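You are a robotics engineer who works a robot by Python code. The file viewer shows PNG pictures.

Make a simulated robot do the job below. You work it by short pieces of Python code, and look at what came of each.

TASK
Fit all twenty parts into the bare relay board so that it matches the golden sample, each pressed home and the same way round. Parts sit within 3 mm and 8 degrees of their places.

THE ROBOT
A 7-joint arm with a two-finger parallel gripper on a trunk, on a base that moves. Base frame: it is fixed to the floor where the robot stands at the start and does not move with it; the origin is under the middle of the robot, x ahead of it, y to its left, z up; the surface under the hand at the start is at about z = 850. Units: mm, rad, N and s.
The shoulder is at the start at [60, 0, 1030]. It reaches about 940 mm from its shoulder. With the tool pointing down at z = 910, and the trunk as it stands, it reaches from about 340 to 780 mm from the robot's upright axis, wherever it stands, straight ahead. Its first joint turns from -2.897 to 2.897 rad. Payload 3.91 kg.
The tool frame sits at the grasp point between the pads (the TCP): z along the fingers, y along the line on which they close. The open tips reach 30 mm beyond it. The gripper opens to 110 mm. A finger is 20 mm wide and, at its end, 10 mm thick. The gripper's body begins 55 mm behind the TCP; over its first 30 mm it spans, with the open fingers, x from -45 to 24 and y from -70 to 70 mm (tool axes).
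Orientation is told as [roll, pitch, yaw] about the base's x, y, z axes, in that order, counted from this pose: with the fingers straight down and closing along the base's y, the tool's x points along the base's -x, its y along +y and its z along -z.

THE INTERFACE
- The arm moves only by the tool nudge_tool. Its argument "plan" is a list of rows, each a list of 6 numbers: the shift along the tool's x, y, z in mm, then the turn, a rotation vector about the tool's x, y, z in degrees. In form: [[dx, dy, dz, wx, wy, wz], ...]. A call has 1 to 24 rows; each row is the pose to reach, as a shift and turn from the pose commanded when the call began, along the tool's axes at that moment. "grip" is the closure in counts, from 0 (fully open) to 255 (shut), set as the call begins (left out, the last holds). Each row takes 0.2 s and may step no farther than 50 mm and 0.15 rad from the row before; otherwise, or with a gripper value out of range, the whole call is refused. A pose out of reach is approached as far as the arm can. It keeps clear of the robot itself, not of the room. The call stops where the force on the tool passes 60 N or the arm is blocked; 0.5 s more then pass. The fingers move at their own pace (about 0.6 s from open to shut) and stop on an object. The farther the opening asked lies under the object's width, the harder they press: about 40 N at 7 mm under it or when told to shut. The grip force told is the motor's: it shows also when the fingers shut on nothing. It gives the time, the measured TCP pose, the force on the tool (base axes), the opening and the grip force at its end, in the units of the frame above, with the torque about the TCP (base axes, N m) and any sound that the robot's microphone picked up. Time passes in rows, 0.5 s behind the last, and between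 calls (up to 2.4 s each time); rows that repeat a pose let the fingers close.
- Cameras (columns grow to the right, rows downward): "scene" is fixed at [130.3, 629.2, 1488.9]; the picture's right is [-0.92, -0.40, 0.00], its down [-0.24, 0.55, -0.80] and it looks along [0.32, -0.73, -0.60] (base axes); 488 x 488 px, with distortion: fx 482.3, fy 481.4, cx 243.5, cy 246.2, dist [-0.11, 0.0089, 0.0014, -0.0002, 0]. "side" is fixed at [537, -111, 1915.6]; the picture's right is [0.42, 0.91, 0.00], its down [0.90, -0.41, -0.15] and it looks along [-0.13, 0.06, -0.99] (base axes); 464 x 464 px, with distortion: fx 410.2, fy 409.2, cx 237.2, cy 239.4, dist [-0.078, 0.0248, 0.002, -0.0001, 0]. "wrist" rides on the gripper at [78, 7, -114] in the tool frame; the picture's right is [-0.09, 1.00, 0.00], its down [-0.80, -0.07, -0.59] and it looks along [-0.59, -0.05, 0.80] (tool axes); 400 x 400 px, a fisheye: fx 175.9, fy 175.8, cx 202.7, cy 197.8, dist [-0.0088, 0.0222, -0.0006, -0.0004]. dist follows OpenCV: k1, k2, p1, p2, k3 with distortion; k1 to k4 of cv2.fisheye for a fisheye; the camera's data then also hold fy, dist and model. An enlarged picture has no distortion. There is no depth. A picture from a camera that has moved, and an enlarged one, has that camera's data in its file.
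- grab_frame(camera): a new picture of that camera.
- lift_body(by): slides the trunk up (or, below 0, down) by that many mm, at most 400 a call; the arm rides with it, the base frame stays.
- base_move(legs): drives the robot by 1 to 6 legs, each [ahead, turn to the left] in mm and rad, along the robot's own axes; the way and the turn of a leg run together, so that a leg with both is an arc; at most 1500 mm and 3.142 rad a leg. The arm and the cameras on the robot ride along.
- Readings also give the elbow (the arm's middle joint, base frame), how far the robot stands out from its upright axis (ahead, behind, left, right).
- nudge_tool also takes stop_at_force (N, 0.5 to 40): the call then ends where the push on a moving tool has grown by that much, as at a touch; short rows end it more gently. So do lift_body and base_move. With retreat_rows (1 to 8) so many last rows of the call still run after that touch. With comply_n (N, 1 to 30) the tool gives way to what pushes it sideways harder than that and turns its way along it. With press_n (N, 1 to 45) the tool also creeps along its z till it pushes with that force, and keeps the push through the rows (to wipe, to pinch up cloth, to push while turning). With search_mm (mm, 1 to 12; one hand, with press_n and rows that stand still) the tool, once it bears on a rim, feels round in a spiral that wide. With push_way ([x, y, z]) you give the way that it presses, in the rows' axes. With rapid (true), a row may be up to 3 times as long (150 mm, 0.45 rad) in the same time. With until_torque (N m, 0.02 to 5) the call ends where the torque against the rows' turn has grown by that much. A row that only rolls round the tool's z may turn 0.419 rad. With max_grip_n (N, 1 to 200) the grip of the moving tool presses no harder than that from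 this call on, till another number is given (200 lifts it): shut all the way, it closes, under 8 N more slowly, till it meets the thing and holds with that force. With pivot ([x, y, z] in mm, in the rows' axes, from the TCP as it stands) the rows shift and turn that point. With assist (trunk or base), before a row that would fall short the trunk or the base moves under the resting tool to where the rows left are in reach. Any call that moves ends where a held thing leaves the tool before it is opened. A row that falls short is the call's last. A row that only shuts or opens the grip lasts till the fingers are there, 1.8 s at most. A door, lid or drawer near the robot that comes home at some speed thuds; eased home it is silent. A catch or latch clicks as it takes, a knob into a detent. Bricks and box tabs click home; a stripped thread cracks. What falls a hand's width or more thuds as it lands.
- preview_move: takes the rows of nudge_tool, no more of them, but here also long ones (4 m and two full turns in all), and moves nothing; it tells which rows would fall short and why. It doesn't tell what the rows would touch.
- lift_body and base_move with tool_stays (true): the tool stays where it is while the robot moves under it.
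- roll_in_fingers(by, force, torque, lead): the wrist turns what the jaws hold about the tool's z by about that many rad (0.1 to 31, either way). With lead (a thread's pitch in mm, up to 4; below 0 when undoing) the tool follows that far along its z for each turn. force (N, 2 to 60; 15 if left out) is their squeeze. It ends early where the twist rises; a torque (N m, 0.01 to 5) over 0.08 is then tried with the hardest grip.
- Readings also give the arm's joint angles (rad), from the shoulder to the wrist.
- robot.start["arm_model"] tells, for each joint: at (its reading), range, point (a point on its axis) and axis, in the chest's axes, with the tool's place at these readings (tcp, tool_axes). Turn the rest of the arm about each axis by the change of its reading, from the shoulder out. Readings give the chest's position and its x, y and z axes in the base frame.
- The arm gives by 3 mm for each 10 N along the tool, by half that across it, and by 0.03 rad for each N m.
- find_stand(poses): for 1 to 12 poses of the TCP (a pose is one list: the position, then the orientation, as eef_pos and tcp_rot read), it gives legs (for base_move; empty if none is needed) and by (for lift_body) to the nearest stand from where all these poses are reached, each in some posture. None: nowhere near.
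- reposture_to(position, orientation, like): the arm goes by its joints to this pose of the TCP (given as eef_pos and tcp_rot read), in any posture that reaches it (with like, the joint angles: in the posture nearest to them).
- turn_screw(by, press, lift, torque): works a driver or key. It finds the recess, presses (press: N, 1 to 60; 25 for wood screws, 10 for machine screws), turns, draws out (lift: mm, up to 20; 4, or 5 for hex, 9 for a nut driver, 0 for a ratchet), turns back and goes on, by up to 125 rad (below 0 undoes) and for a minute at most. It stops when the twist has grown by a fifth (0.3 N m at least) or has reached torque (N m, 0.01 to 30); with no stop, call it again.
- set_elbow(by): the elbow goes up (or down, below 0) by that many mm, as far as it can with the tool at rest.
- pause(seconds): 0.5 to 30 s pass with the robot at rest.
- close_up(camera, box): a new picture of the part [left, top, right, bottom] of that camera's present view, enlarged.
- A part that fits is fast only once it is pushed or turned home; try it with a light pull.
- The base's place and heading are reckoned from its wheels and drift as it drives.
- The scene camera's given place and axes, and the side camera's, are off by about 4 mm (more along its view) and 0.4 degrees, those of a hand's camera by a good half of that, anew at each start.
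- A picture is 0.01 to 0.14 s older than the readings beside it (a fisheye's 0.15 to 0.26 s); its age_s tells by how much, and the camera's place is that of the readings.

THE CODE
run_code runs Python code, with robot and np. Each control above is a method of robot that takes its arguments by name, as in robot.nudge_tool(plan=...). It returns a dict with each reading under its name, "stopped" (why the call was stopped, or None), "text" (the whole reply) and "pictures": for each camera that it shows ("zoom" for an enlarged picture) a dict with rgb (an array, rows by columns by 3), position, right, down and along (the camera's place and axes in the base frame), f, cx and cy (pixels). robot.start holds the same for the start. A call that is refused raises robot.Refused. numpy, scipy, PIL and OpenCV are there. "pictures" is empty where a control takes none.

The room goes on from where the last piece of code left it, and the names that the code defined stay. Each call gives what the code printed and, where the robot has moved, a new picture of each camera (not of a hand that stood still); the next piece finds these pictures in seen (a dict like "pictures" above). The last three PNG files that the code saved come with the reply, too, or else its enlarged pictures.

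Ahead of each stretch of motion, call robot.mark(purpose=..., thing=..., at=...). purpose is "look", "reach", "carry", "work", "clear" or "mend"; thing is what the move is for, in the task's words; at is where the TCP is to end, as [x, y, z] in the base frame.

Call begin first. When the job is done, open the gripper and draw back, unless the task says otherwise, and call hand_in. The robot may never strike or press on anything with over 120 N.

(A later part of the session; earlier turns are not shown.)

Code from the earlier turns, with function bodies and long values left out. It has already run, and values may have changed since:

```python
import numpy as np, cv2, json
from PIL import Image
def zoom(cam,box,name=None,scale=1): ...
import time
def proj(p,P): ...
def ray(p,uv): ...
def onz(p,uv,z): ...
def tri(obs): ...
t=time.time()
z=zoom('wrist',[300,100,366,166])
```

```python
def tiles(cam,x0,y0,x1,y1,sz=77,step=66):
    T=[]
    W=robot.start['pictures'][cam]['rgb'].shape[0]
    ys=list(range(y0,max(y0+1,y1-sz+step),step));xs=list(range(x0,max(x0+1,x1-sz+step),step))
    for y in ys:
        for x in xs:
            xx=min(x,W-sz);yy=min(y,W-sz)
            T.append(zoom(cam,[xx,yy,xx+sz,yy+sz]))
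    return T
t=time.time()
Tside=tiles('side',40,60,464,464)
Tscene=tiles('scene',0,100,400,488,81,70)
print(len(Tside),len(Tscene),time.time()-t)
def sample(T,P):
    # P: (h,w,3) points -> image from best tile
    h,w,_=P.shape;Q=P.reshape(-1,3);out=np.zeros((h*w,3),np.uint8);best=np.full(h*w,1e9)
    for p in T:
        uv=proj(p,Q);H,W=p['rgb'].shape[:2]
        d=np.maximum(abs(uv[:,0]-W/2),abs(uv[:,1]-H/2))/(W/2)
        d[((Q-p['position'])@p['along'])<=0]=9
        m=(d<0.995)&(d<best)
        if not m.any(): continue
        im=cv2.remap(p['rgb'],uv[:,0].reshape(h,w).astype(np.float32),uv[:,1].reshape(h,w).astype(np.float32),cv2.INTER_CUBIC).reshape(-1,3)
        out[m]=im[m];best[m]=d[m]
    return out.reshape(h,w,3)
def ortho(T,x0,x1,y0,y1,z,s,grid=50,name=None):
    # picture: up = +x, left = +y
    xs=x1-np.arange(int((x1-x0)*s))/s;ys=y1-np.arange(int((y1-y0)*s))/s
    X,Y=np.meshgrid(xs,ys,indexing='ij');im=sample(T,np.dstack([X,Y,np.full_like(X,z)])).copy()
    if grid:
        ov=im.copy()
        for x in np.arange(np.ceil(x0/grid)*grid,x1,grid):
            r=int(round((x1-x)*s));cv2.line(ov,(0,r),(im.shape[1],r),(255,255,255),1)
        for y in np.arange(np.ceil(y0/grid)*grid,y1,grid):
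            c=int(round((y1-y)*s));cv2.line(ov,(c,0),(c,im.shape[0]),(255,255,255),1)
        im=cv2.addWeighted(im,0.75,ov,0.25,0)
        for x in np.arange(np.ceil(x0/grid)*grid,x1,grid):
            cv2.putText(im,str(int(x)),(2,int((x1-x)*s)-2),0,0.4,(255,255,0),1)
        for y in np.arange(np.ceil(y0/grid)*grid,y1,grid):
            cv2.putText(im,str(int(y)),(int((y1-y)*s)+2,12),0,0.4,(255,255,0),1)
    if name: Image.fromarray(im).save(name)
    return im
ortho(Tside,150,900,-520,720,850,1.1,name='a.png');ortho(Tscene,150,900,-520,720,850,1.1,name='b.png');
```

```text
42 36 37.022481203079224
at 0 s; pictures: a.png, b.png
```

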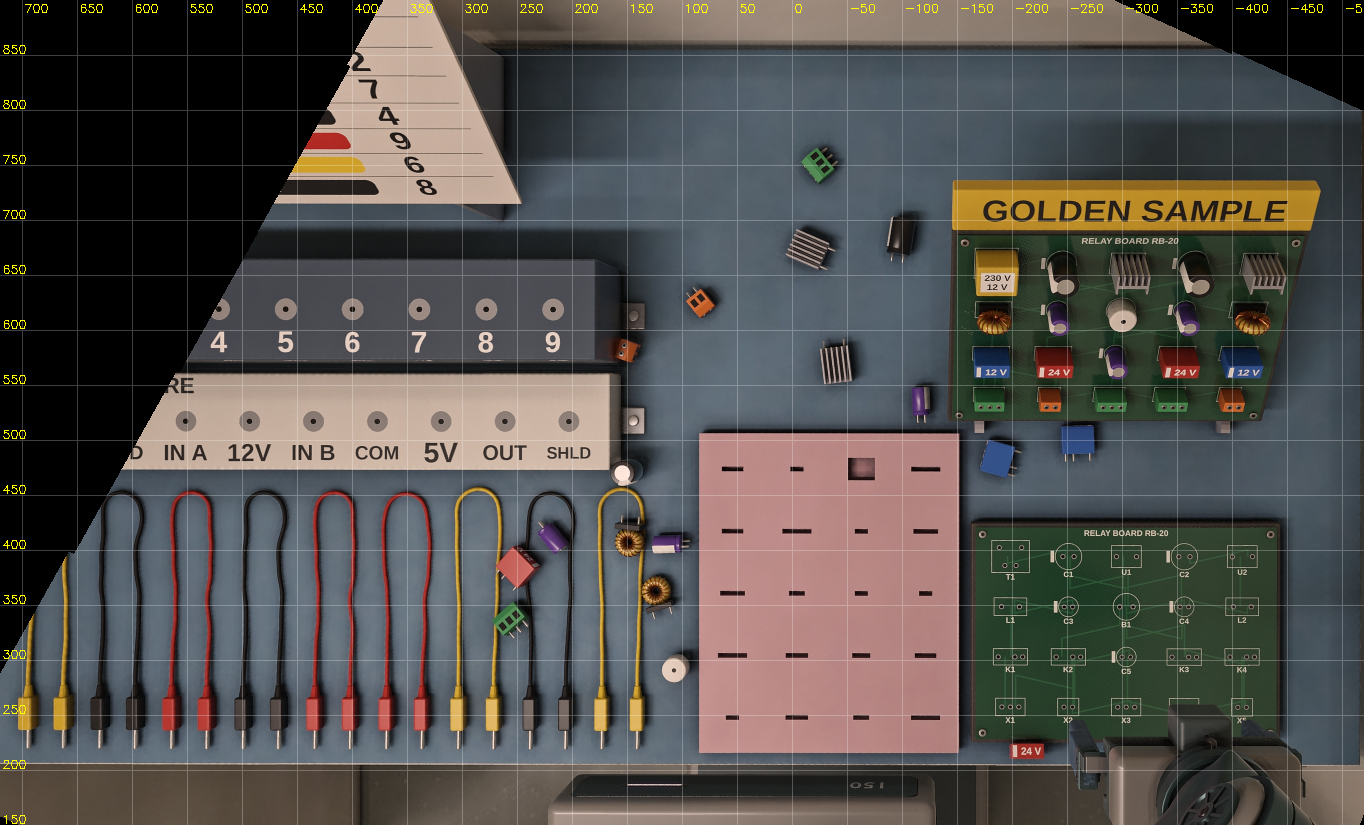

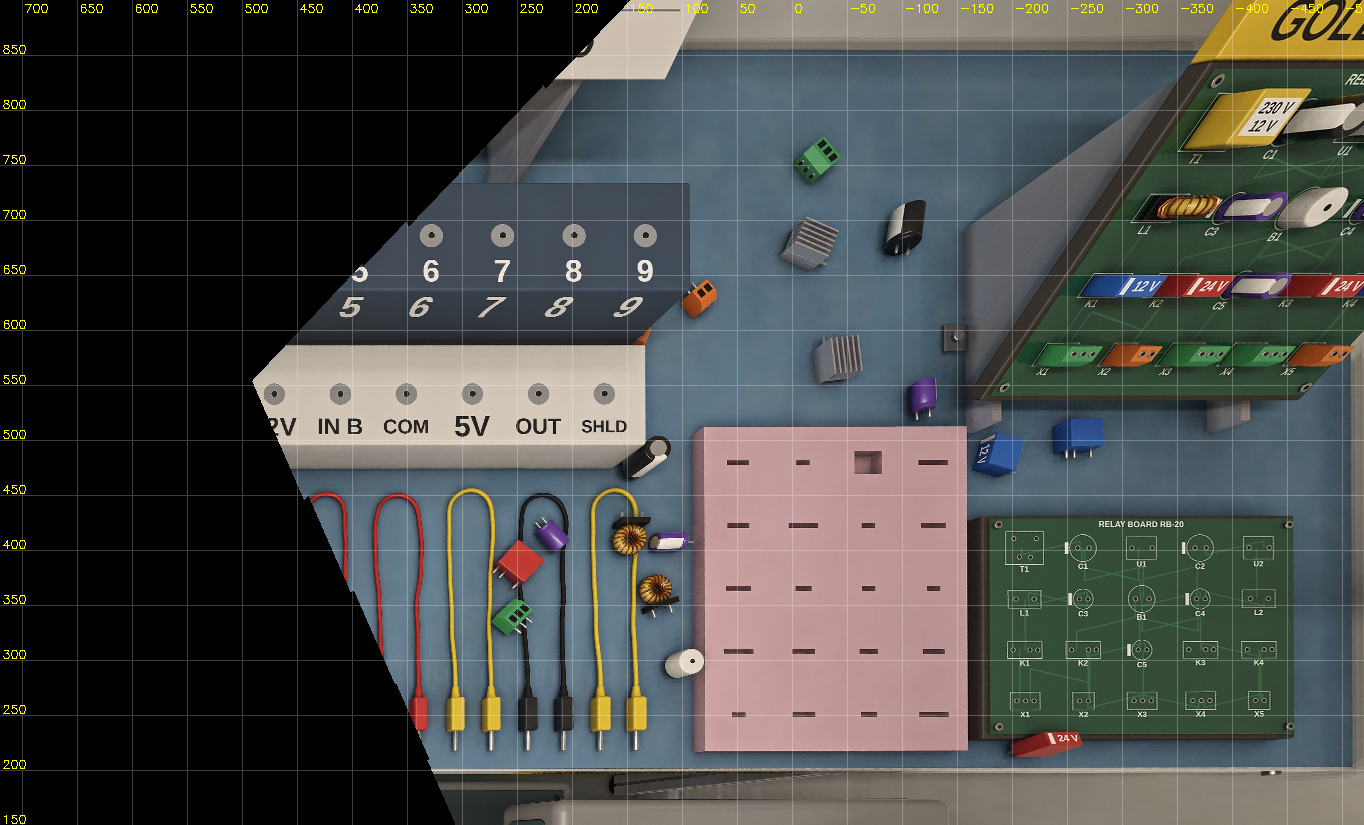

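```python
S=robot.start['pictures']
print(proj(S['scene'],[[198,-435,850],[198,220,850]]),proj(S['wrist'],[[198,-435,850],[198,220,850],[520,-250,850]]))
a=zoom('scene',[365,185,415,235]);b=zoom('scene',[280,380,360,460]);c=zoom('wrist',[90,70,150,130]);d=zoom('wrist',[180,170,260,230])
def sheet(ims,name,cols=2,size=488):
    L=[]
    for i in ims:
        i=i['rgb'] if isinstance(i,dict) else i
        s=size/max(i.shape[:2]);j=cv2.resize(i,None,fx=s,fy=s,interpolation=cv2.INTER_CUBIC)
        k=np.zeros((size,size,3),np.uint8);k[:j.shape[0],:j.shape[1]]=j[:size,:size];L.append(k)
    while len(L)%cols: L.append(np.zeros((size,size,3),np.uint8))
    Image.fromarray(np.vstack([np.hstack(L[i:i+cols]) for i in range(0,len(L),cols)])).save(name)
sheet([a,b,c,d],'a.png')
e=zoom('wrist',[150,10,270,100]);f=zoom('wrist',[250,40,350,120]);g=zoom('wrist',[310,80,390,160]);h=zoom('wrist',[300,160,380,240])
sheet([e,f,g,h],'b.png')
```

```text
[[390.29259879 208.08690198]
 [312.03585743 425.28562672]] [[129.05195749  88.18262863]
 [379.2472317   97.9883974 ]
 [222.39407103 201.58007958]]
at 0 s; pictures: a.png, b.png
```

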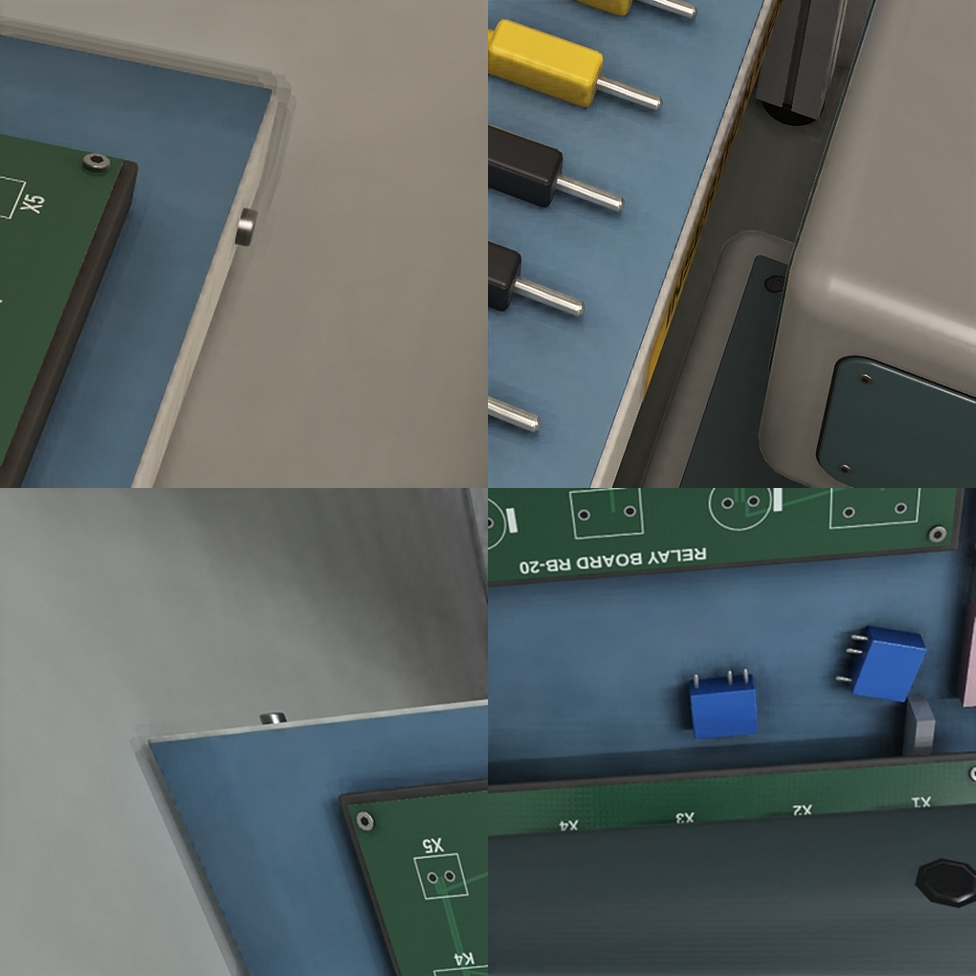

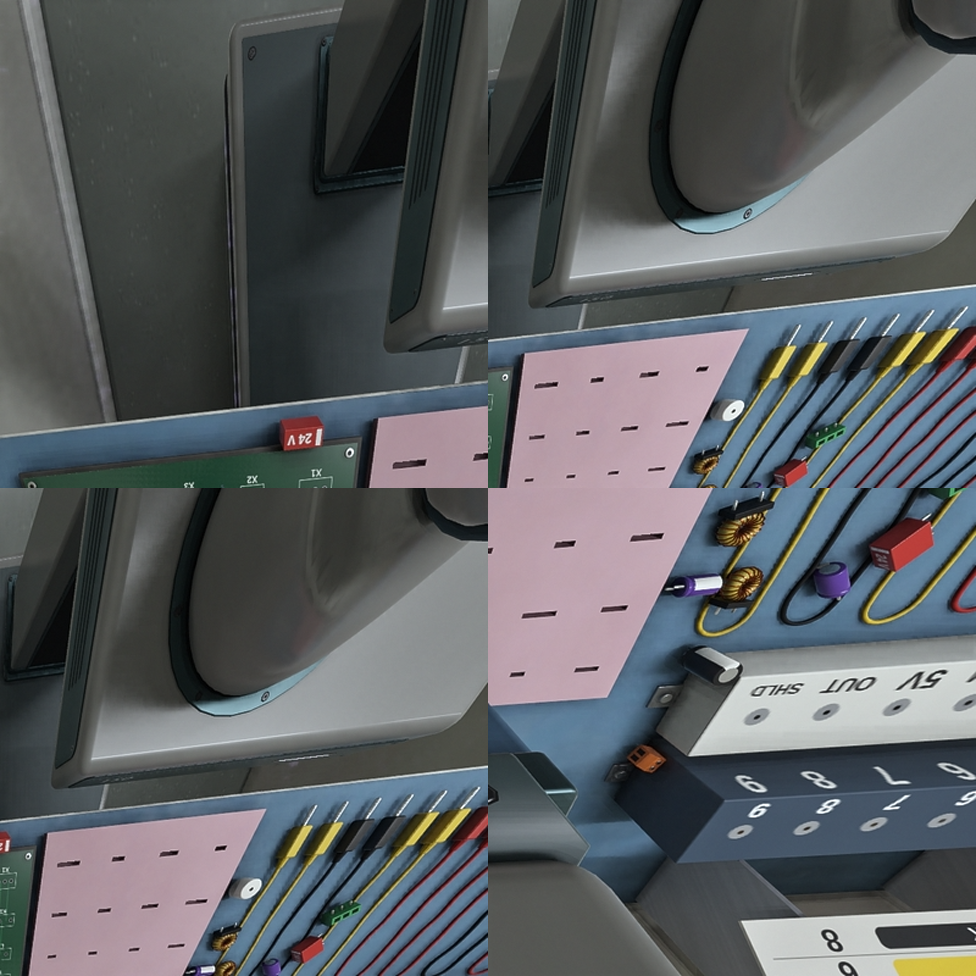

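```python
Tw0=[]
for y in (85,125):
    for x in (120,160,200):
        Tw0.append(zoom('wrist',[x,y,x+60,y+60]))
ortho(Tside,205,440,-455,-150,866,4,name='a.png');ortho(Tscene,205,440,-455,-150,866,4,name='b.png');ortho(Tw0,205,440,-455,-150,866,4,name='c.png');
```

```text
at 0 s; pictures: a.png, b.png, c.png
```

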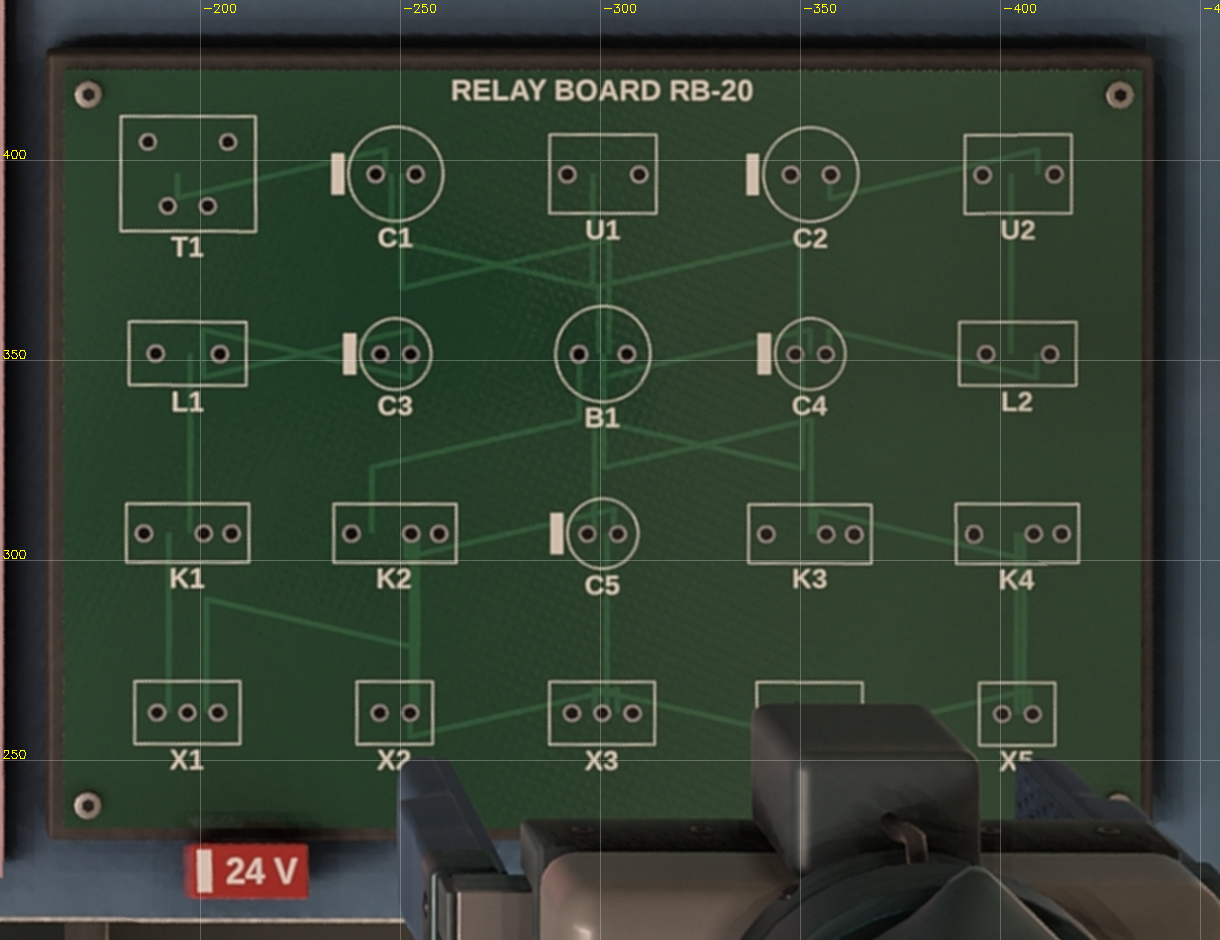

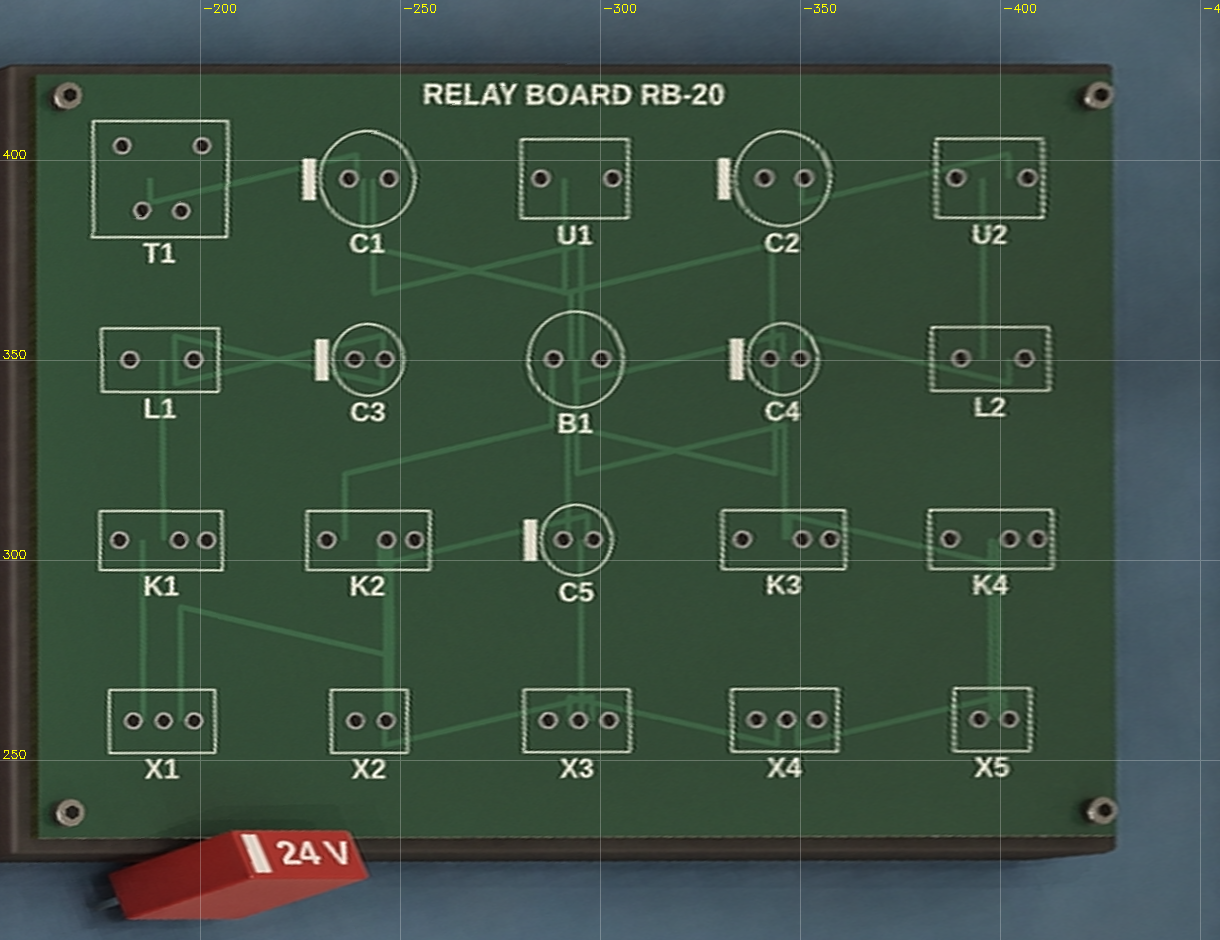

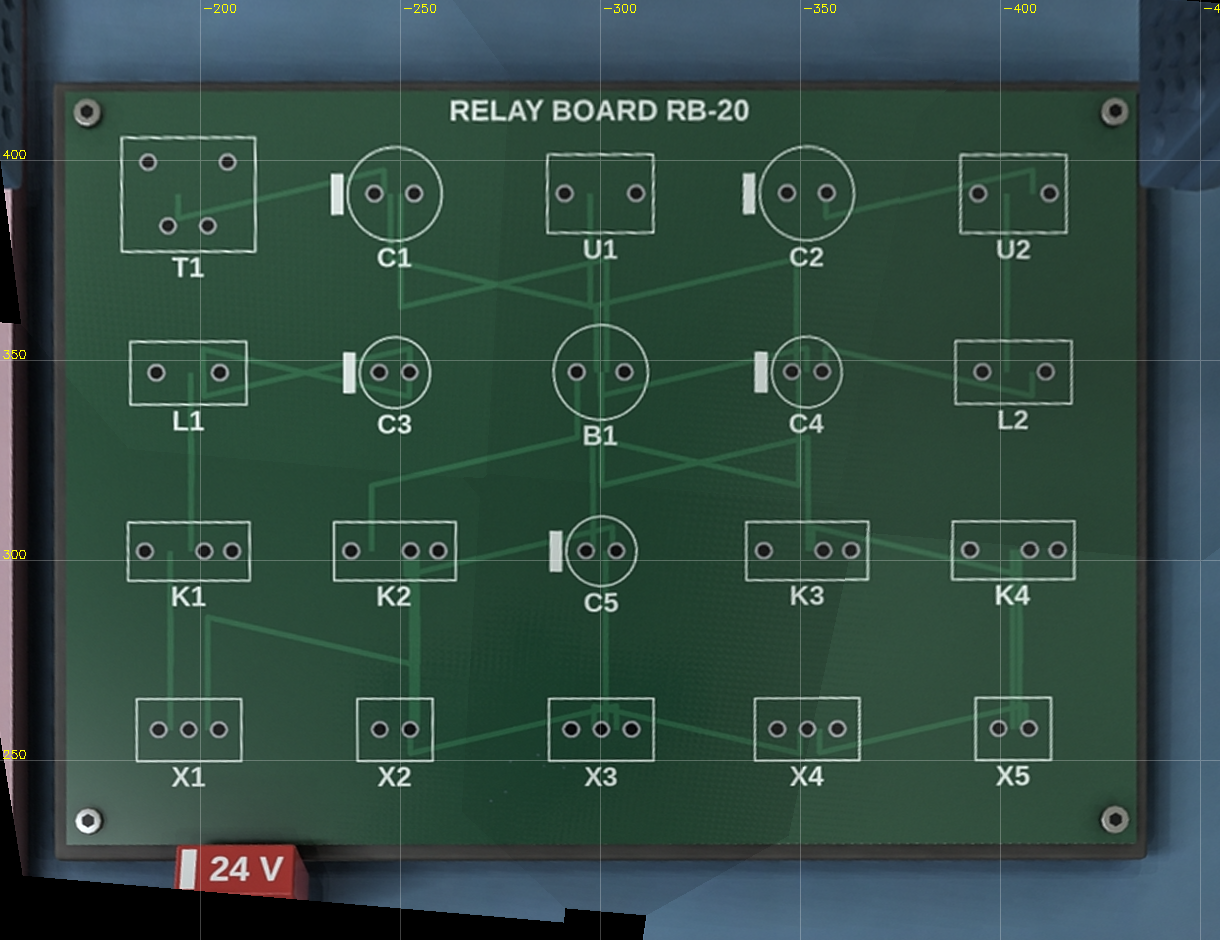

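```python
a=zoom('scene',[195,185,245,235]);b=zoom('scene',[225,160,275,210]);c=zoom('scene',[160,135,210,185]);d=zoom('scene',[195,115,245,165])
sheet([a,b,c,d],'a.png',size=640)
a=zoom('side',[120,335,170,385]);b=zoom('side',[175,300,230,355]);c=zoom('side',[125,365,175,415]);d=zoom('side',[165,340,245,395])
sheet([a,b,c,d],'b.png',size=640)
```

```text
at 0 s; pictures: a.png, b.png
```

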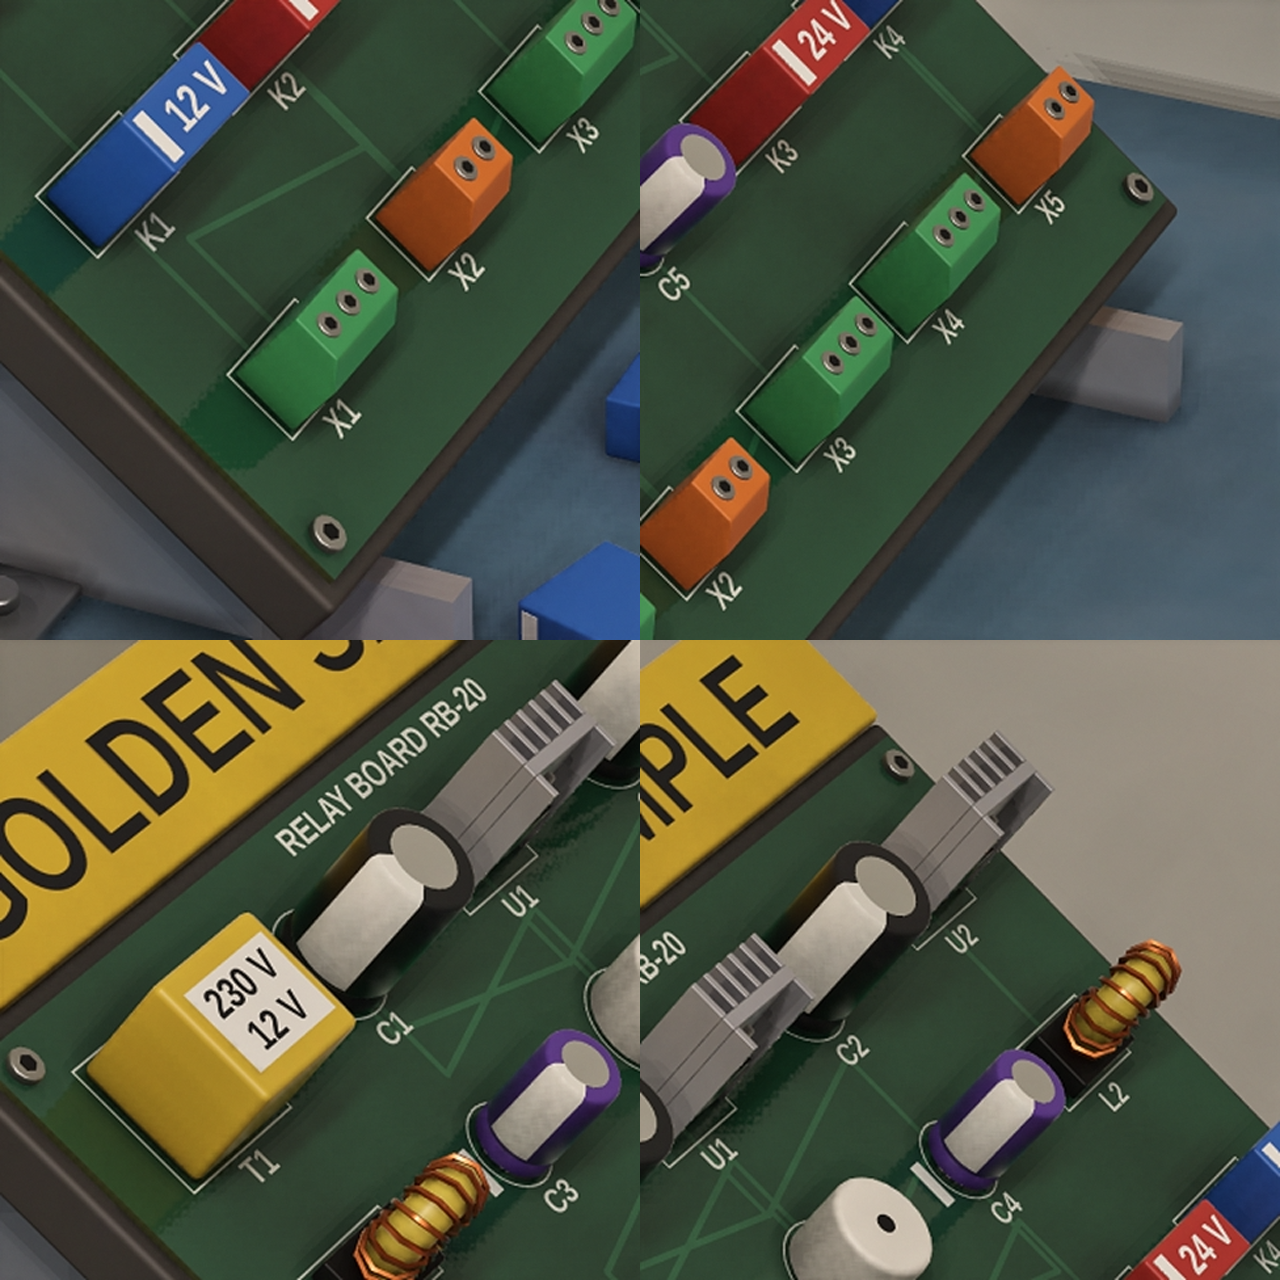

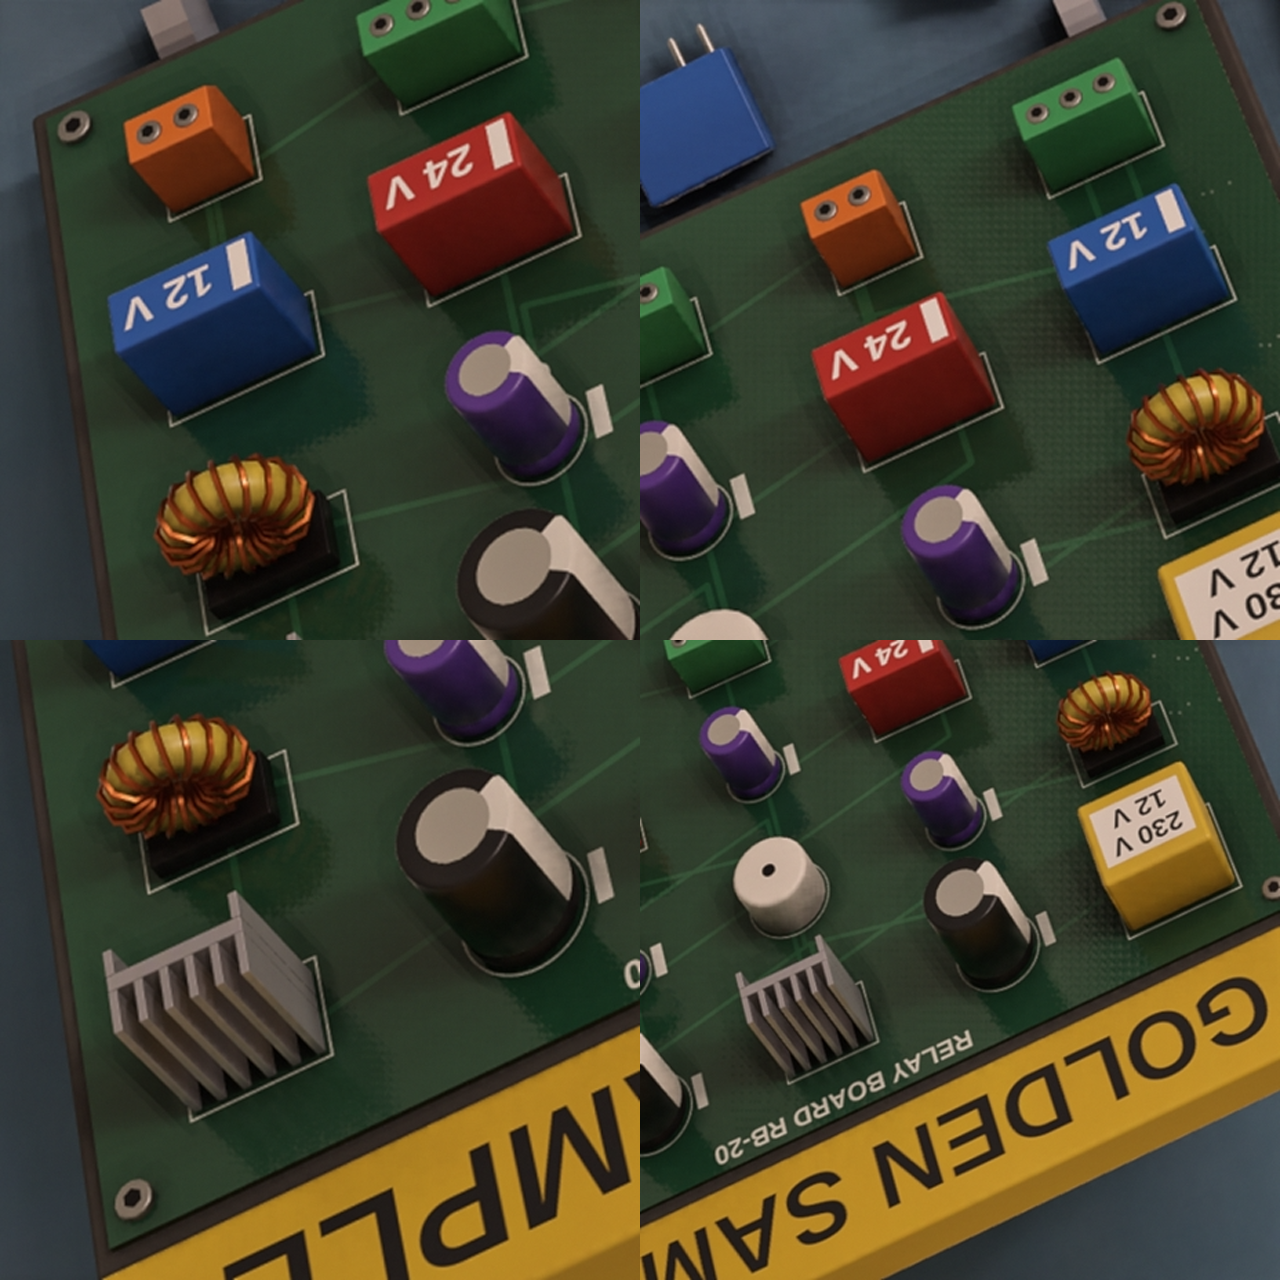

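```python
from scipy.optimize import least_squares
from scipy.spatial.transform import Rotation as Rot
names=[['T1','C1','U1','C2','U2'],['L1','C3','B1','C4','L2'],['K1','K2','C5','K3','K4'],['X1','X2','X3','X4','X5']]
kind={'T1':'T','C1':'CB','C2':'CB','U1':'U','U2':'U','L1':'L','L2':'L','C3':'CS','C4':'CS','C5':'CS','B1':'B','K1':'K','K2':'K','K3':'K','K4':'K','X1':'X3','X3':'X3','X4':'X3','X2':'X2','X5':'X2'}
pins={'T':[(8,10),(8,-10),(-8,5),(-8,-5)],'CB':[(0,5),(0,-5)],'U':[(0,9),(0,-9)],'L':[(0,8),(0,-8)],'CS':[(0,3.8),(0,-3.8)],'B':[(0,6),(0,-6)],'K':[(0,11),(0,-4),(0,-11)],'X3':[(0,7.6),(0,0),(0,-7.6)],'X2':[(0,3.8),(0,-3.8)]}
site={names[r][c]:np.array([67.5-45*r,104-52.*c,0]) for r in range(4) for c in range(5)}
holes=[];hname=[]
for n,s in site.items():
    for a,b in pins[kind[n]]: holes.append(s+[a,b,0]);hname.append(n)
holes=np.array(holes)
def besttile(T,P):
    b=None
    for p in T:
        if (P-p['position'])@p['along']<=0: continue
        uv=proj(p,P)[0];H,W=p['rgb'].shape[:2];d=max(abs(uv[0]-W/2),abs(uv[1]-H/2))/(W/2)
        if d<0.93 and (b is None or d<b[0]): b=(d,p)
    return None if b is None else b[1]
def patch(p,C,ex,ey,half,s):
    g=(np.arange(-int(half*s),int(half*s)+1))/s;A,B=np.meshgrid(g,g,indexing='ij')
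    Q=C+A[...,None]*ex+B[...,None]*ey;uv=proj(p,Q.reshape(-1,3)).reshape(len(g),len(g),2).astype(np.float32)
    return cv2.remap(p['rgb'],uv[...,0],uv[...,1],cv2.INTER_CUBIC),g
_s=10;_g=np.arange(-29,30)/_s;_r=np.hypot(*np.meshgrid(_g,_g))
ringT=cv2.GaussianBlur(np.where(_r<1.5,0.0,np.where(_r<2.25,1.0,0.22)).astype(np.float32),(0,0),2.0)
def findring(p,C,rng=3.0):
    im,g=patch(p,C,np.array([1.,0,0]),np.array([0,1.,0]),rng+2.9,_s)
    gr=im[...,0].astype(np.float32)
    m=cv2.matchTemplate(gr,ringT,cv2.TM_CCOEFF_NORMED);i,j=np.unravel_index(m.argmax(),m.shape)
    if i in(0,m.shape[0]-1) or j in (0,m.shape[1]-1): return None,0
    di=(m[i-1,j]-m[i+1,j])/(2*(m[i-1,j]-2*m[i,j]+m[i+1,j]));dj=(m[i,j-1]-m[i,j+1])/(2*(m[i,j-1]-2*m[i,j]+m[i,j+1]))
    return C+np.array([g[i+29]+di/_s,g[j+29]+dj/_s,0]),m[i,j]
def camdir(p,P):
    d=np.atleast_2d(P)-p['position'];d=d@np.array([p['right'],p['down'],p['along']]).T
    return d/np.linalg.norm(d,axis=1)[:,None]
def findholes(T,Pw,rng=3.0,thr=0.7):
    out={}
    for i,P in enumerate(Pw):
        p=besttile(T,P)
        if p is None: continue
        q,sc=findring(p,P,rng)
        if q is not None and sc>thr: out[i]=(q,camdir(p,q)[0],sc)
    return out
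H={}
for nm,T,c,sc in (('side',Tside,[329.1,-300.5,866],0.997),('scene',Tscene,[327.8,-294,866],1.0),('wrist',Tw0,[324.7,-300.2,866],0.991)):
    H[nm]=findholes(T,holes*sc+c)
    idx=list(H[nm]);Q=np.array([H[nm][i][0] for i in idx]);A=np.c_[holes[idx,:2],np.ones(len(idx))]
    Hm,_=cv2.findHomography(holes[idx,:2],Q[:,:2]);res=cv2.perspectiveTransform(holes[idx,:2][None],Hm)[0]-Q[:,:2]
    print(nm,len(idx),np.mean([H[nm][i][2] for i in idx]),res.std(0),abs(res).max())
    if nm=='wrist':
        for i,r in zip(idx,res): print(hname[i],r.round(2),end='; ')
```

```text
side 46 0.9617528 [0.05926046 0.02718239] 0.14411019990063778
scene 49 0.94586605 [0.06722571 0.07687653] 0.21476003191531845
wrist 49 0.9730519 [0.04923074 0.03897123] 0.15369070263278672
T1 [-0.01  0.02]; T1 [-0.01  0.04]; T1 [0.02 0.  ]; T1 [0.02 0.03]; C1 [-0.03  0.01]; C1 [-0.03  0.03]; U1 [-0.01 -0.06]; U1 [-0.02 -0.06]; C2 [-0.05 -0.07]; C2 [-0.05 -0.06]; U2 [0.15 0.08]; U2 [0.14 0.06]; L1 [ 0.01 -0.  ]; L1 [-0.01 -0.02]; C3 [-0.03 -0.02]; C3 [-0.03  0.01]; B1 [-0.03 -0.08]; B1 [-0.04 -0.06]; C4 [-0.06 -0.07]; C4 [-0.07 -0.04]; L2 [0.06 0.1 ]; L2 [0.05 0.07]; K1 [0.01 0.03]; K1 [0.01 0.01]; K1 [0.   0.01]; K2 [-0.01  0.  ]; K2 [-0.01 -0.  ]; K2 [-0.02 -0.  ]; C5 [0.05 0.04]; C5 [0.05 0.05]; K3 [0.05 0.02]; K3 [0.04 0.01]; K3 [0.05 0.  ]; K4 [-0.09 -0.01]; K4 [-0.09 -0.  ]; K4 [-0.1   0.01]; X1 [0.02 0.01]; X1 [ 0.01 -0.  ]; X1 [0.01 0.  ]; X2 [ 0.01 -0.03]; X2 [0.01 0.  ]; X3 [0.04 0.03]; X3 [0.03 0.02]; X3 [0.03 0.02]; X4 [ 0.03 -0.01]; X4 [ 0.03 -0.02]; X4 [-0.04 -0.05]; X5 [-0.04 -0.04]; X5 [-0.05 -0.  ];
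at 0 s; pictures: none, as the robot has not moved
```

```python
Tw0+= [zoom('wrist',[x,y,x+55,y+55]) for y in (85,120,150) for x in (255,295)]
slots=[(x,y) for x in (474,417,361,304,248) for y in (54,-4,-63,-121)]
def darkblob(T,C,half=20,s=5,show=None):
    p=besttile(T,C)
    if p is None: return None
    im,g=patch(p,C,np.array([1.,0,0]),np.array([0,1.,0]),half,s)
    r=im[...,0].astype(float);bg=np.median(r);lo=np.percentile(r,1)
    if bg-lo<50: return None
    m=(r<(bg+lo)/2).astype(np.uint8);n,lab,st,ce=cv2.connectedComponentsWithStats(m)
    c=len(g)/2;best=None
    for k in range(1,n):
        x,y,w,h,a=st[k]
        if x==0 or y==0 or x+w==len(g) or y+h==len(g) or a<15*s*s or h>6*s: continue
        d=np.hypot(ce[k][0]-c,ce[k][1]-c)
        if best is None or d<best[0]: best=(d,k)
    if best is None: return None
    k=best[1];q=C+np.array([ce[k][1]/s-half,ce[k][0]/s-half,0])
    return q,camdir(p,q)[0],st[k][2]/s,st[k][3]/s
F={}
for nm,T,off in (('side',Tside,[0,0]),('scene',Tscene,[-1,6]),('wrist',Tw0,[-4,0])):
    F[nm]={}
    for i,(x,y) in enumerate(slots):
        if i==2: continue
        o=darkblob(T,np.array([x+off[0],y+off[1],862.]))
        if o is not None: F[nm][i]=o
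for i in range(20): print(i,[ (nm,F[nm][i][0][:2].round(1),F[nm][i][2],F[nm][i][3]) for nm in F if i in F[nm]])
```

```text
0 [('side', array([474.8,  52.7]), np.float64(19.4), np.float64(4.2)), ('scene', array([473.1,  60.6]), np.float64(19.6), np.float64(4.4)), ('wrist', array([467.9,  50.2]), np.float64(19.4), np.float64(4.4))]
1 [('side', array([474.7,  -5.2]), np.float64(11.8), np.float64(4.2)), ('scene', array([473.2,   2.5]), np.float64(11.8), np.float64(4.2)), ('wrist', array([468.,  -7.]), np.float64(12.0), np.float64(4.4))]
2 []
3 [('side', array([ 474.6, -121.1]), np.float64(26.0), np.float64(4.4)), ('scene', array([ 473.5, -113.6]), np.float64(26.2), np.float64(4.4))]
4 [('side', array([418.9,  52.8]), np.float64(19.4), np.float64(4.2)), ('scene', array([417.1,  60.1]), np.float64(19.6), np.float64(4.4)), ('wrist', array([412.5,  50.2]), np.float64(19.4), np.float64(4.4))]
5 [('side', array([418.9,  -5.2]), np.float64(26.2), np.float64(4.4)), ('scene', array([417.2,   2. ]), np.float64(26.4), np.float64(4.6)), ('wrist', array([412.6,  -7.1]), np.float64(26.2), np.float64(4.4))]
6 [('side', array([418.8, -63.1]), np.float64(11.8), np.float64(4.2)), ('scene', array([417.3, -55.9]), np.float64(12.0), np.float64(4.4)), ('wrist', array([412.8, -64.6]), np.float64(11.8), np.float64(4.4))]
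7 [('side', array([ 418.7, -120.9]), np.float64(22.2), np.float64(4.2)), ('scene', array([ 417.4, -113.8]), np.float64(22.2), np.float64(4.4))]
8 [('side', array([363.1,  52.8]), np.float64(22.2), np.float64(4.2)), ('scene', array([360.8,  60.1]), np.float64(22.4), np.float64(4.2)), ('wrist', array([357.2,  50.2]), np.float64(22.0), np.float64(4.4))]
9 [('side', array([363.1,  -5.1]), np.float64(14.0), np.float64(4.0)), ('scene', array([361.1,   1.9]), np.float64(14.4), np.float64(4.4)), ('wrist', array([357.3,  -7.3]), np.float64(14.2), np.float64(4.4))]
10 [('side', array([363. , -63.1]), np.float64(11.8), np.float64(4.2)), ('scene', array([361.1, -56.1]), np.float64(12.0), np.float64(4.4)), ('wrist', array([357.4, -64.6]), np.float64(11.8), np.float64(4.4))]
11 [('side', array([ 362.9, -120.9]), np.float64(12.0), np.float64(4.4)), ('scene', array([ 361. , -113.9]), np.float64(11.6), np.float64(4.2)), ('wrist', array([ 357.5, -121.9]), np.float64(12.0), np.float64(4.4))]
12 [('side', array([307.3,  52.7]), np.float64(26.4), np.float64(4.4)), ('scene', array([304.6,  59.9]), np.float64(26.2), np.float64(4.2)), ('wrist', array([301.7,  50. ]), np.float64(26.0), np.float64(4.4))]
13 [('side', array([307.2,  -5.2]), np.float64(20.2), np.float64(4.2)), ('scene', array([304.7,   1.8]), np.float64(20.6), np.float64(4.4)), ('wrist', array([301.9,  -7.2]), np.float64(20.0), np.float64(4.4))]
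14 [('side', array([307.1, -63. ]), np.float64(16.2), np.float64(4.2)), ('scene', array([304.7, -56.2]), np.float64(16.6), np.float64(4.4)), ('wrist', array([302. , -64.5]), np.float64(16.0), np.float64(4.4))]
15 [('side', array([ 307.1, -120.8]), np.float64(19.4), np.float64(4.4)), ('scene', array([ 304.9, -114.2]), np.float64(19.8), np.float64(4.4)), ('wrist', array([ 302.1, -121.8]), np.float64(19.2), np.float64(4.4))]
16 [('side', array([251.5,  52.7]), np.float64(12.0), np.float64(4.4)), ('scene', array([248.3,  59.7]), np.float64(12.0), np.float64(4.4)), ('wrist', array([246.4,  49.8]), np.float64(11.8), np.float64(4.4))]
17 [('side', array([251.6,  -5.1]), np.float64(20.2), np.float64(4.2)), ('scene', array([248.4,   1.7]), np.float64(20.0), np.float64(4.2)), ('wrist', array([246.4,  -7.4]), np.float64(20.0), np.float64(4.2))]
18 [('side', array([251.5, -62.9]), np.float64(14.2), np.float64(4.4)), ('scene', array([248.5, -56.4]), np.float64(14.6), np.float64(4.4)), ('wrist', array([246.6, -64.6]), np.float64(14.2), np.float64(4.4))]
19 [('side', array([ 251.3, -120.8]), np.float64(26.2), np.float64(4.4)), ('scene', array([ 248.7, -114.4]), np.float64(26.6), np.float64(4.6)), ('wrist', array([ 246.6, -122. ]), np.float64(26.2), np.float64(4.2))]
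at 0 s; pictures: 126_zoom.png, 127_zoom.png, 128_zoom.png
```

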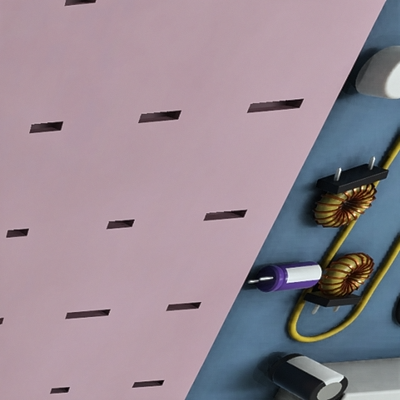

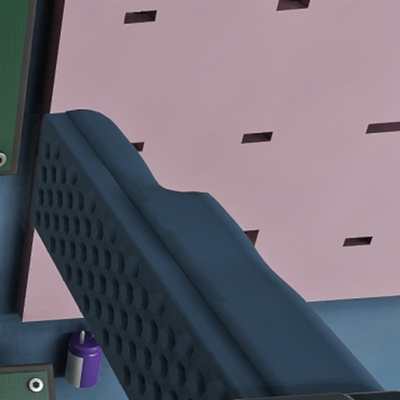

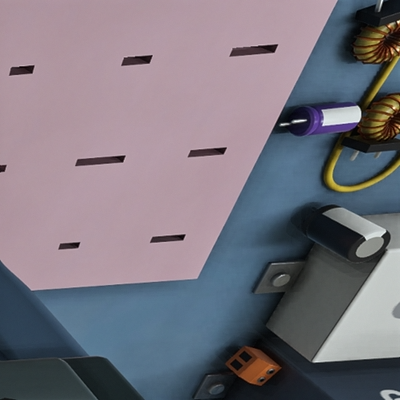

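```python
def Rz(a): return Rot.from_euler('z',a).as_matrix()
def camR(p):
    M=np.array([p['right'],p['down'],p['along']]).T;u,s,vt=np.linalg.svd(M);return u@vt
slotsM=np.array([[112-56*r,87-58*c,0.] for r in range(5) for c in range(4)])
def place(M,q): return M@Rz(q[3]).T+q[:3]
def res0(x):
    b=x[:4];f=x[4:8];R=[]
    for k,nm in enumerate(('side','scene','wrist')):
        d=x[8+6*k:14+6*k];p=S[nm];pos=p['position']+d[:3];Rc=Rot.from_rotvec(d[3:]).as_matrix()@camR(p)
        for D,M,q,sg in ((H[nm],holes,b,0.08),(F[nm],slotsM,f,0.12)):
            idx=list(D);P=(place(M[idx],q)-pos)@Rc;n=np.linalg.norm(P,axis=1)[:,None]
            R.append(((P-np.array([D[i][1] for i in idx])*n)/sg).ravel())
        sp,sr=((4,0.007) if k<2 else (2.3,0.004))
        R.append(d[:3]/sp);R.append(d[3:]/sr)
    return np.concatenate(R)
x0=np.r_[326,-299,862,0,360,-33,862,0,np.zeros(18)]
sol=least_squares(res0,x0,x_scale='jac');X=sol.x
np.set_printoptions(suppress=True,precision=3,linewidth=160)
print(X[:8],X[8:].reshape(3,6)*[1,1,1,57.3,57.3,57.3],np.sqrt(np.mean(sol.fun**2)))
CAL={nm:(S[nm]['position']+X[8+6*k:11+6*k],Rot.from_rotvec(X[11+6*k:14+6*k]).as_matrix()@camR(S[nm])) for k,nm in enumerate(('side','scene','wrist'))}
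def setcam(p,pos,R):
    q=dict(p);q['position']=pos;q['right'],q['down'],q['along']=R.T;return q
BOARD=X[:4].copy();FOAM=X[4:8].copy()
Cside=[setcam(p,*CAL['side']) for p in Tside];Cscene=[setcam(p,*CAL['scene']) for p in Tscene];Cw0=[setcam(p,*CAL['wrist']) for p in Tw0]
a=zoom('scene',[320,70,400,150]);b=zoom('scene',[320,10,420,110]);c=zoom('wrist',[90,140,160,230]);d=zoom('side',[40,170,150,260])
sheet([a,b,c,d],'a.png',size=600)
```

```text
[ 325.491 -298.851  865.08     0.     358.949  -31.852  860.637    0.   ] [[-0.289  2.529  0.257 -0.01   0.178  0.082]
 [ 0.097 -4.841 -6.868 -0.222 -0.044 -0.137]
 [ 0.064  0.765  2.186  0.118  0.028 -0.051]] 0.537731835202081
at 0 s; pictures: a.png
```

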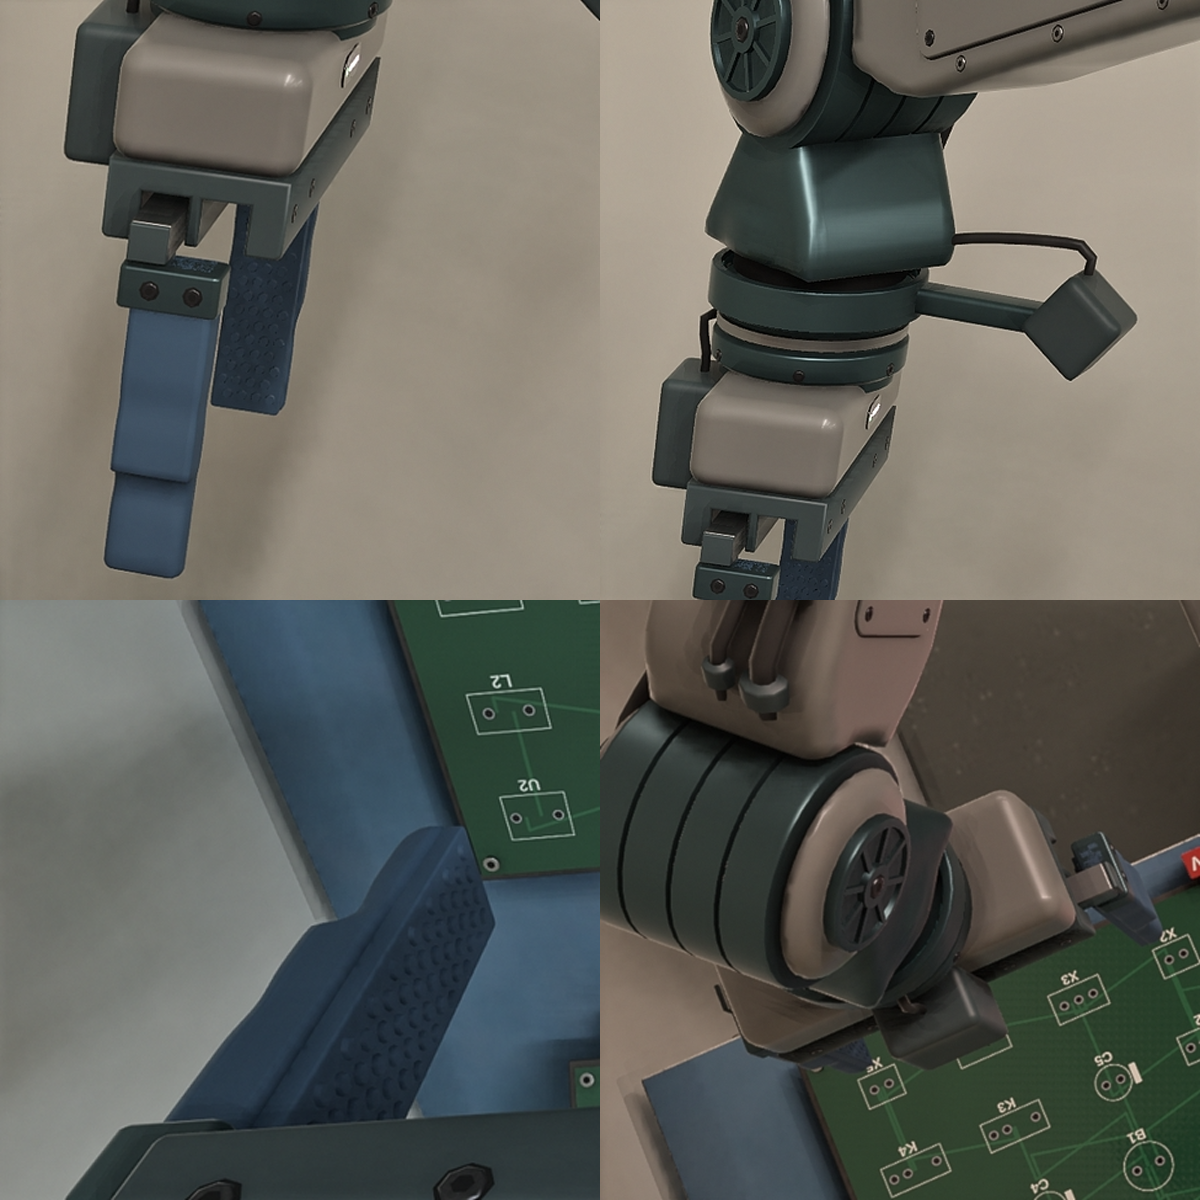

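```python
R0=np.diag([-1.,1,-1])
def toolR(rpy): return Rot.from_euler('xyz',rpy).as_matrix()@R0
def pose_of(r): return np.array(r['eef_pos'],float),toolR(r['tcp_rot'])
p0,Rt0=pose_of(robot.start)
Mc_t=Rt0.T@(S['wrist']['position']-p0);Mc_R=Rt0.T@camR(S['wrist']);print(Mc_t,Mc_R)
def planeview(T,O,eu,ev,u0,u1,v0,v1,s,grid=10,name=None,lab=True):
    us=u0+np.arange(int((u1-u0)*s))/s;vs=v0+np.arange(int((v1-v0)*s))/s
    U,V=np.meshgrid(us,vs);im=sample(T,O+U[...,None]*eu+V[...,None]*ev).copy()
    if grid:
        ov=im.copy()
        for u in np.arange(np.ceil(u0/grid)*grid,u1,grid): c=int(round((u-u0)*s));cv2.line(ov,(c,0),(c,im.shape[0]),(255,255,255),1)
        for v in np.arange(np.ceil(v0/grid)*grid,v1,grid): c=int(round((v-v0)*s));cv2.line(ov,(0,c),(im.shape[1],c),(255,255,255),1)
        im=cv2.addWeighted(im,0.75,ov,0.25,0)
        if lab:
            for u in np.arange(np.ceil(u0/grid)*grid,u1,grid): cv2.putText(im,str(int(u)),(int((u-u0)*s)+1,10),0,0.35,(255,255,0),1)
            for v in np.arange(np.ceil(v0/grid)*grid,v1,grid): cv2.putText(im,str(int(v)),(1,int((v-v0)*s)-1),0,0.35,(255,255,0),1)
    if name: Image.fromarray(im).save(name)
    return im
Th=[setcam(p,*CAL['scene']) for p in tiles('scene',310,0,440,160,81,60)]
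planeview(Th,p0,Rt0[:,0],Rt0[:,2],-80,130,-260,60,3.2,20,'a.png')
Tf=[zoom('wrist',[x,y,x+60,y+60]) for x in (85,120,240,275) for y in (140,180)]
Cf=[setcam(p,*CAL['wrist']) for p in Tf]
planeview(Cf,p0+10*Rt0[:,0],Rt0[:,1],Rt0[:,2],-90,90,-50,45,6,10,'b.png');
```

```text
[  77.408    7.296 -113.215] [[-0.085 -0.801 -0.592]
 [ 0.996 -0.07  -0.05 ]
 [-0.001 -0.594  0.804]]
at 0 s; pictures: a.png, b.png
```

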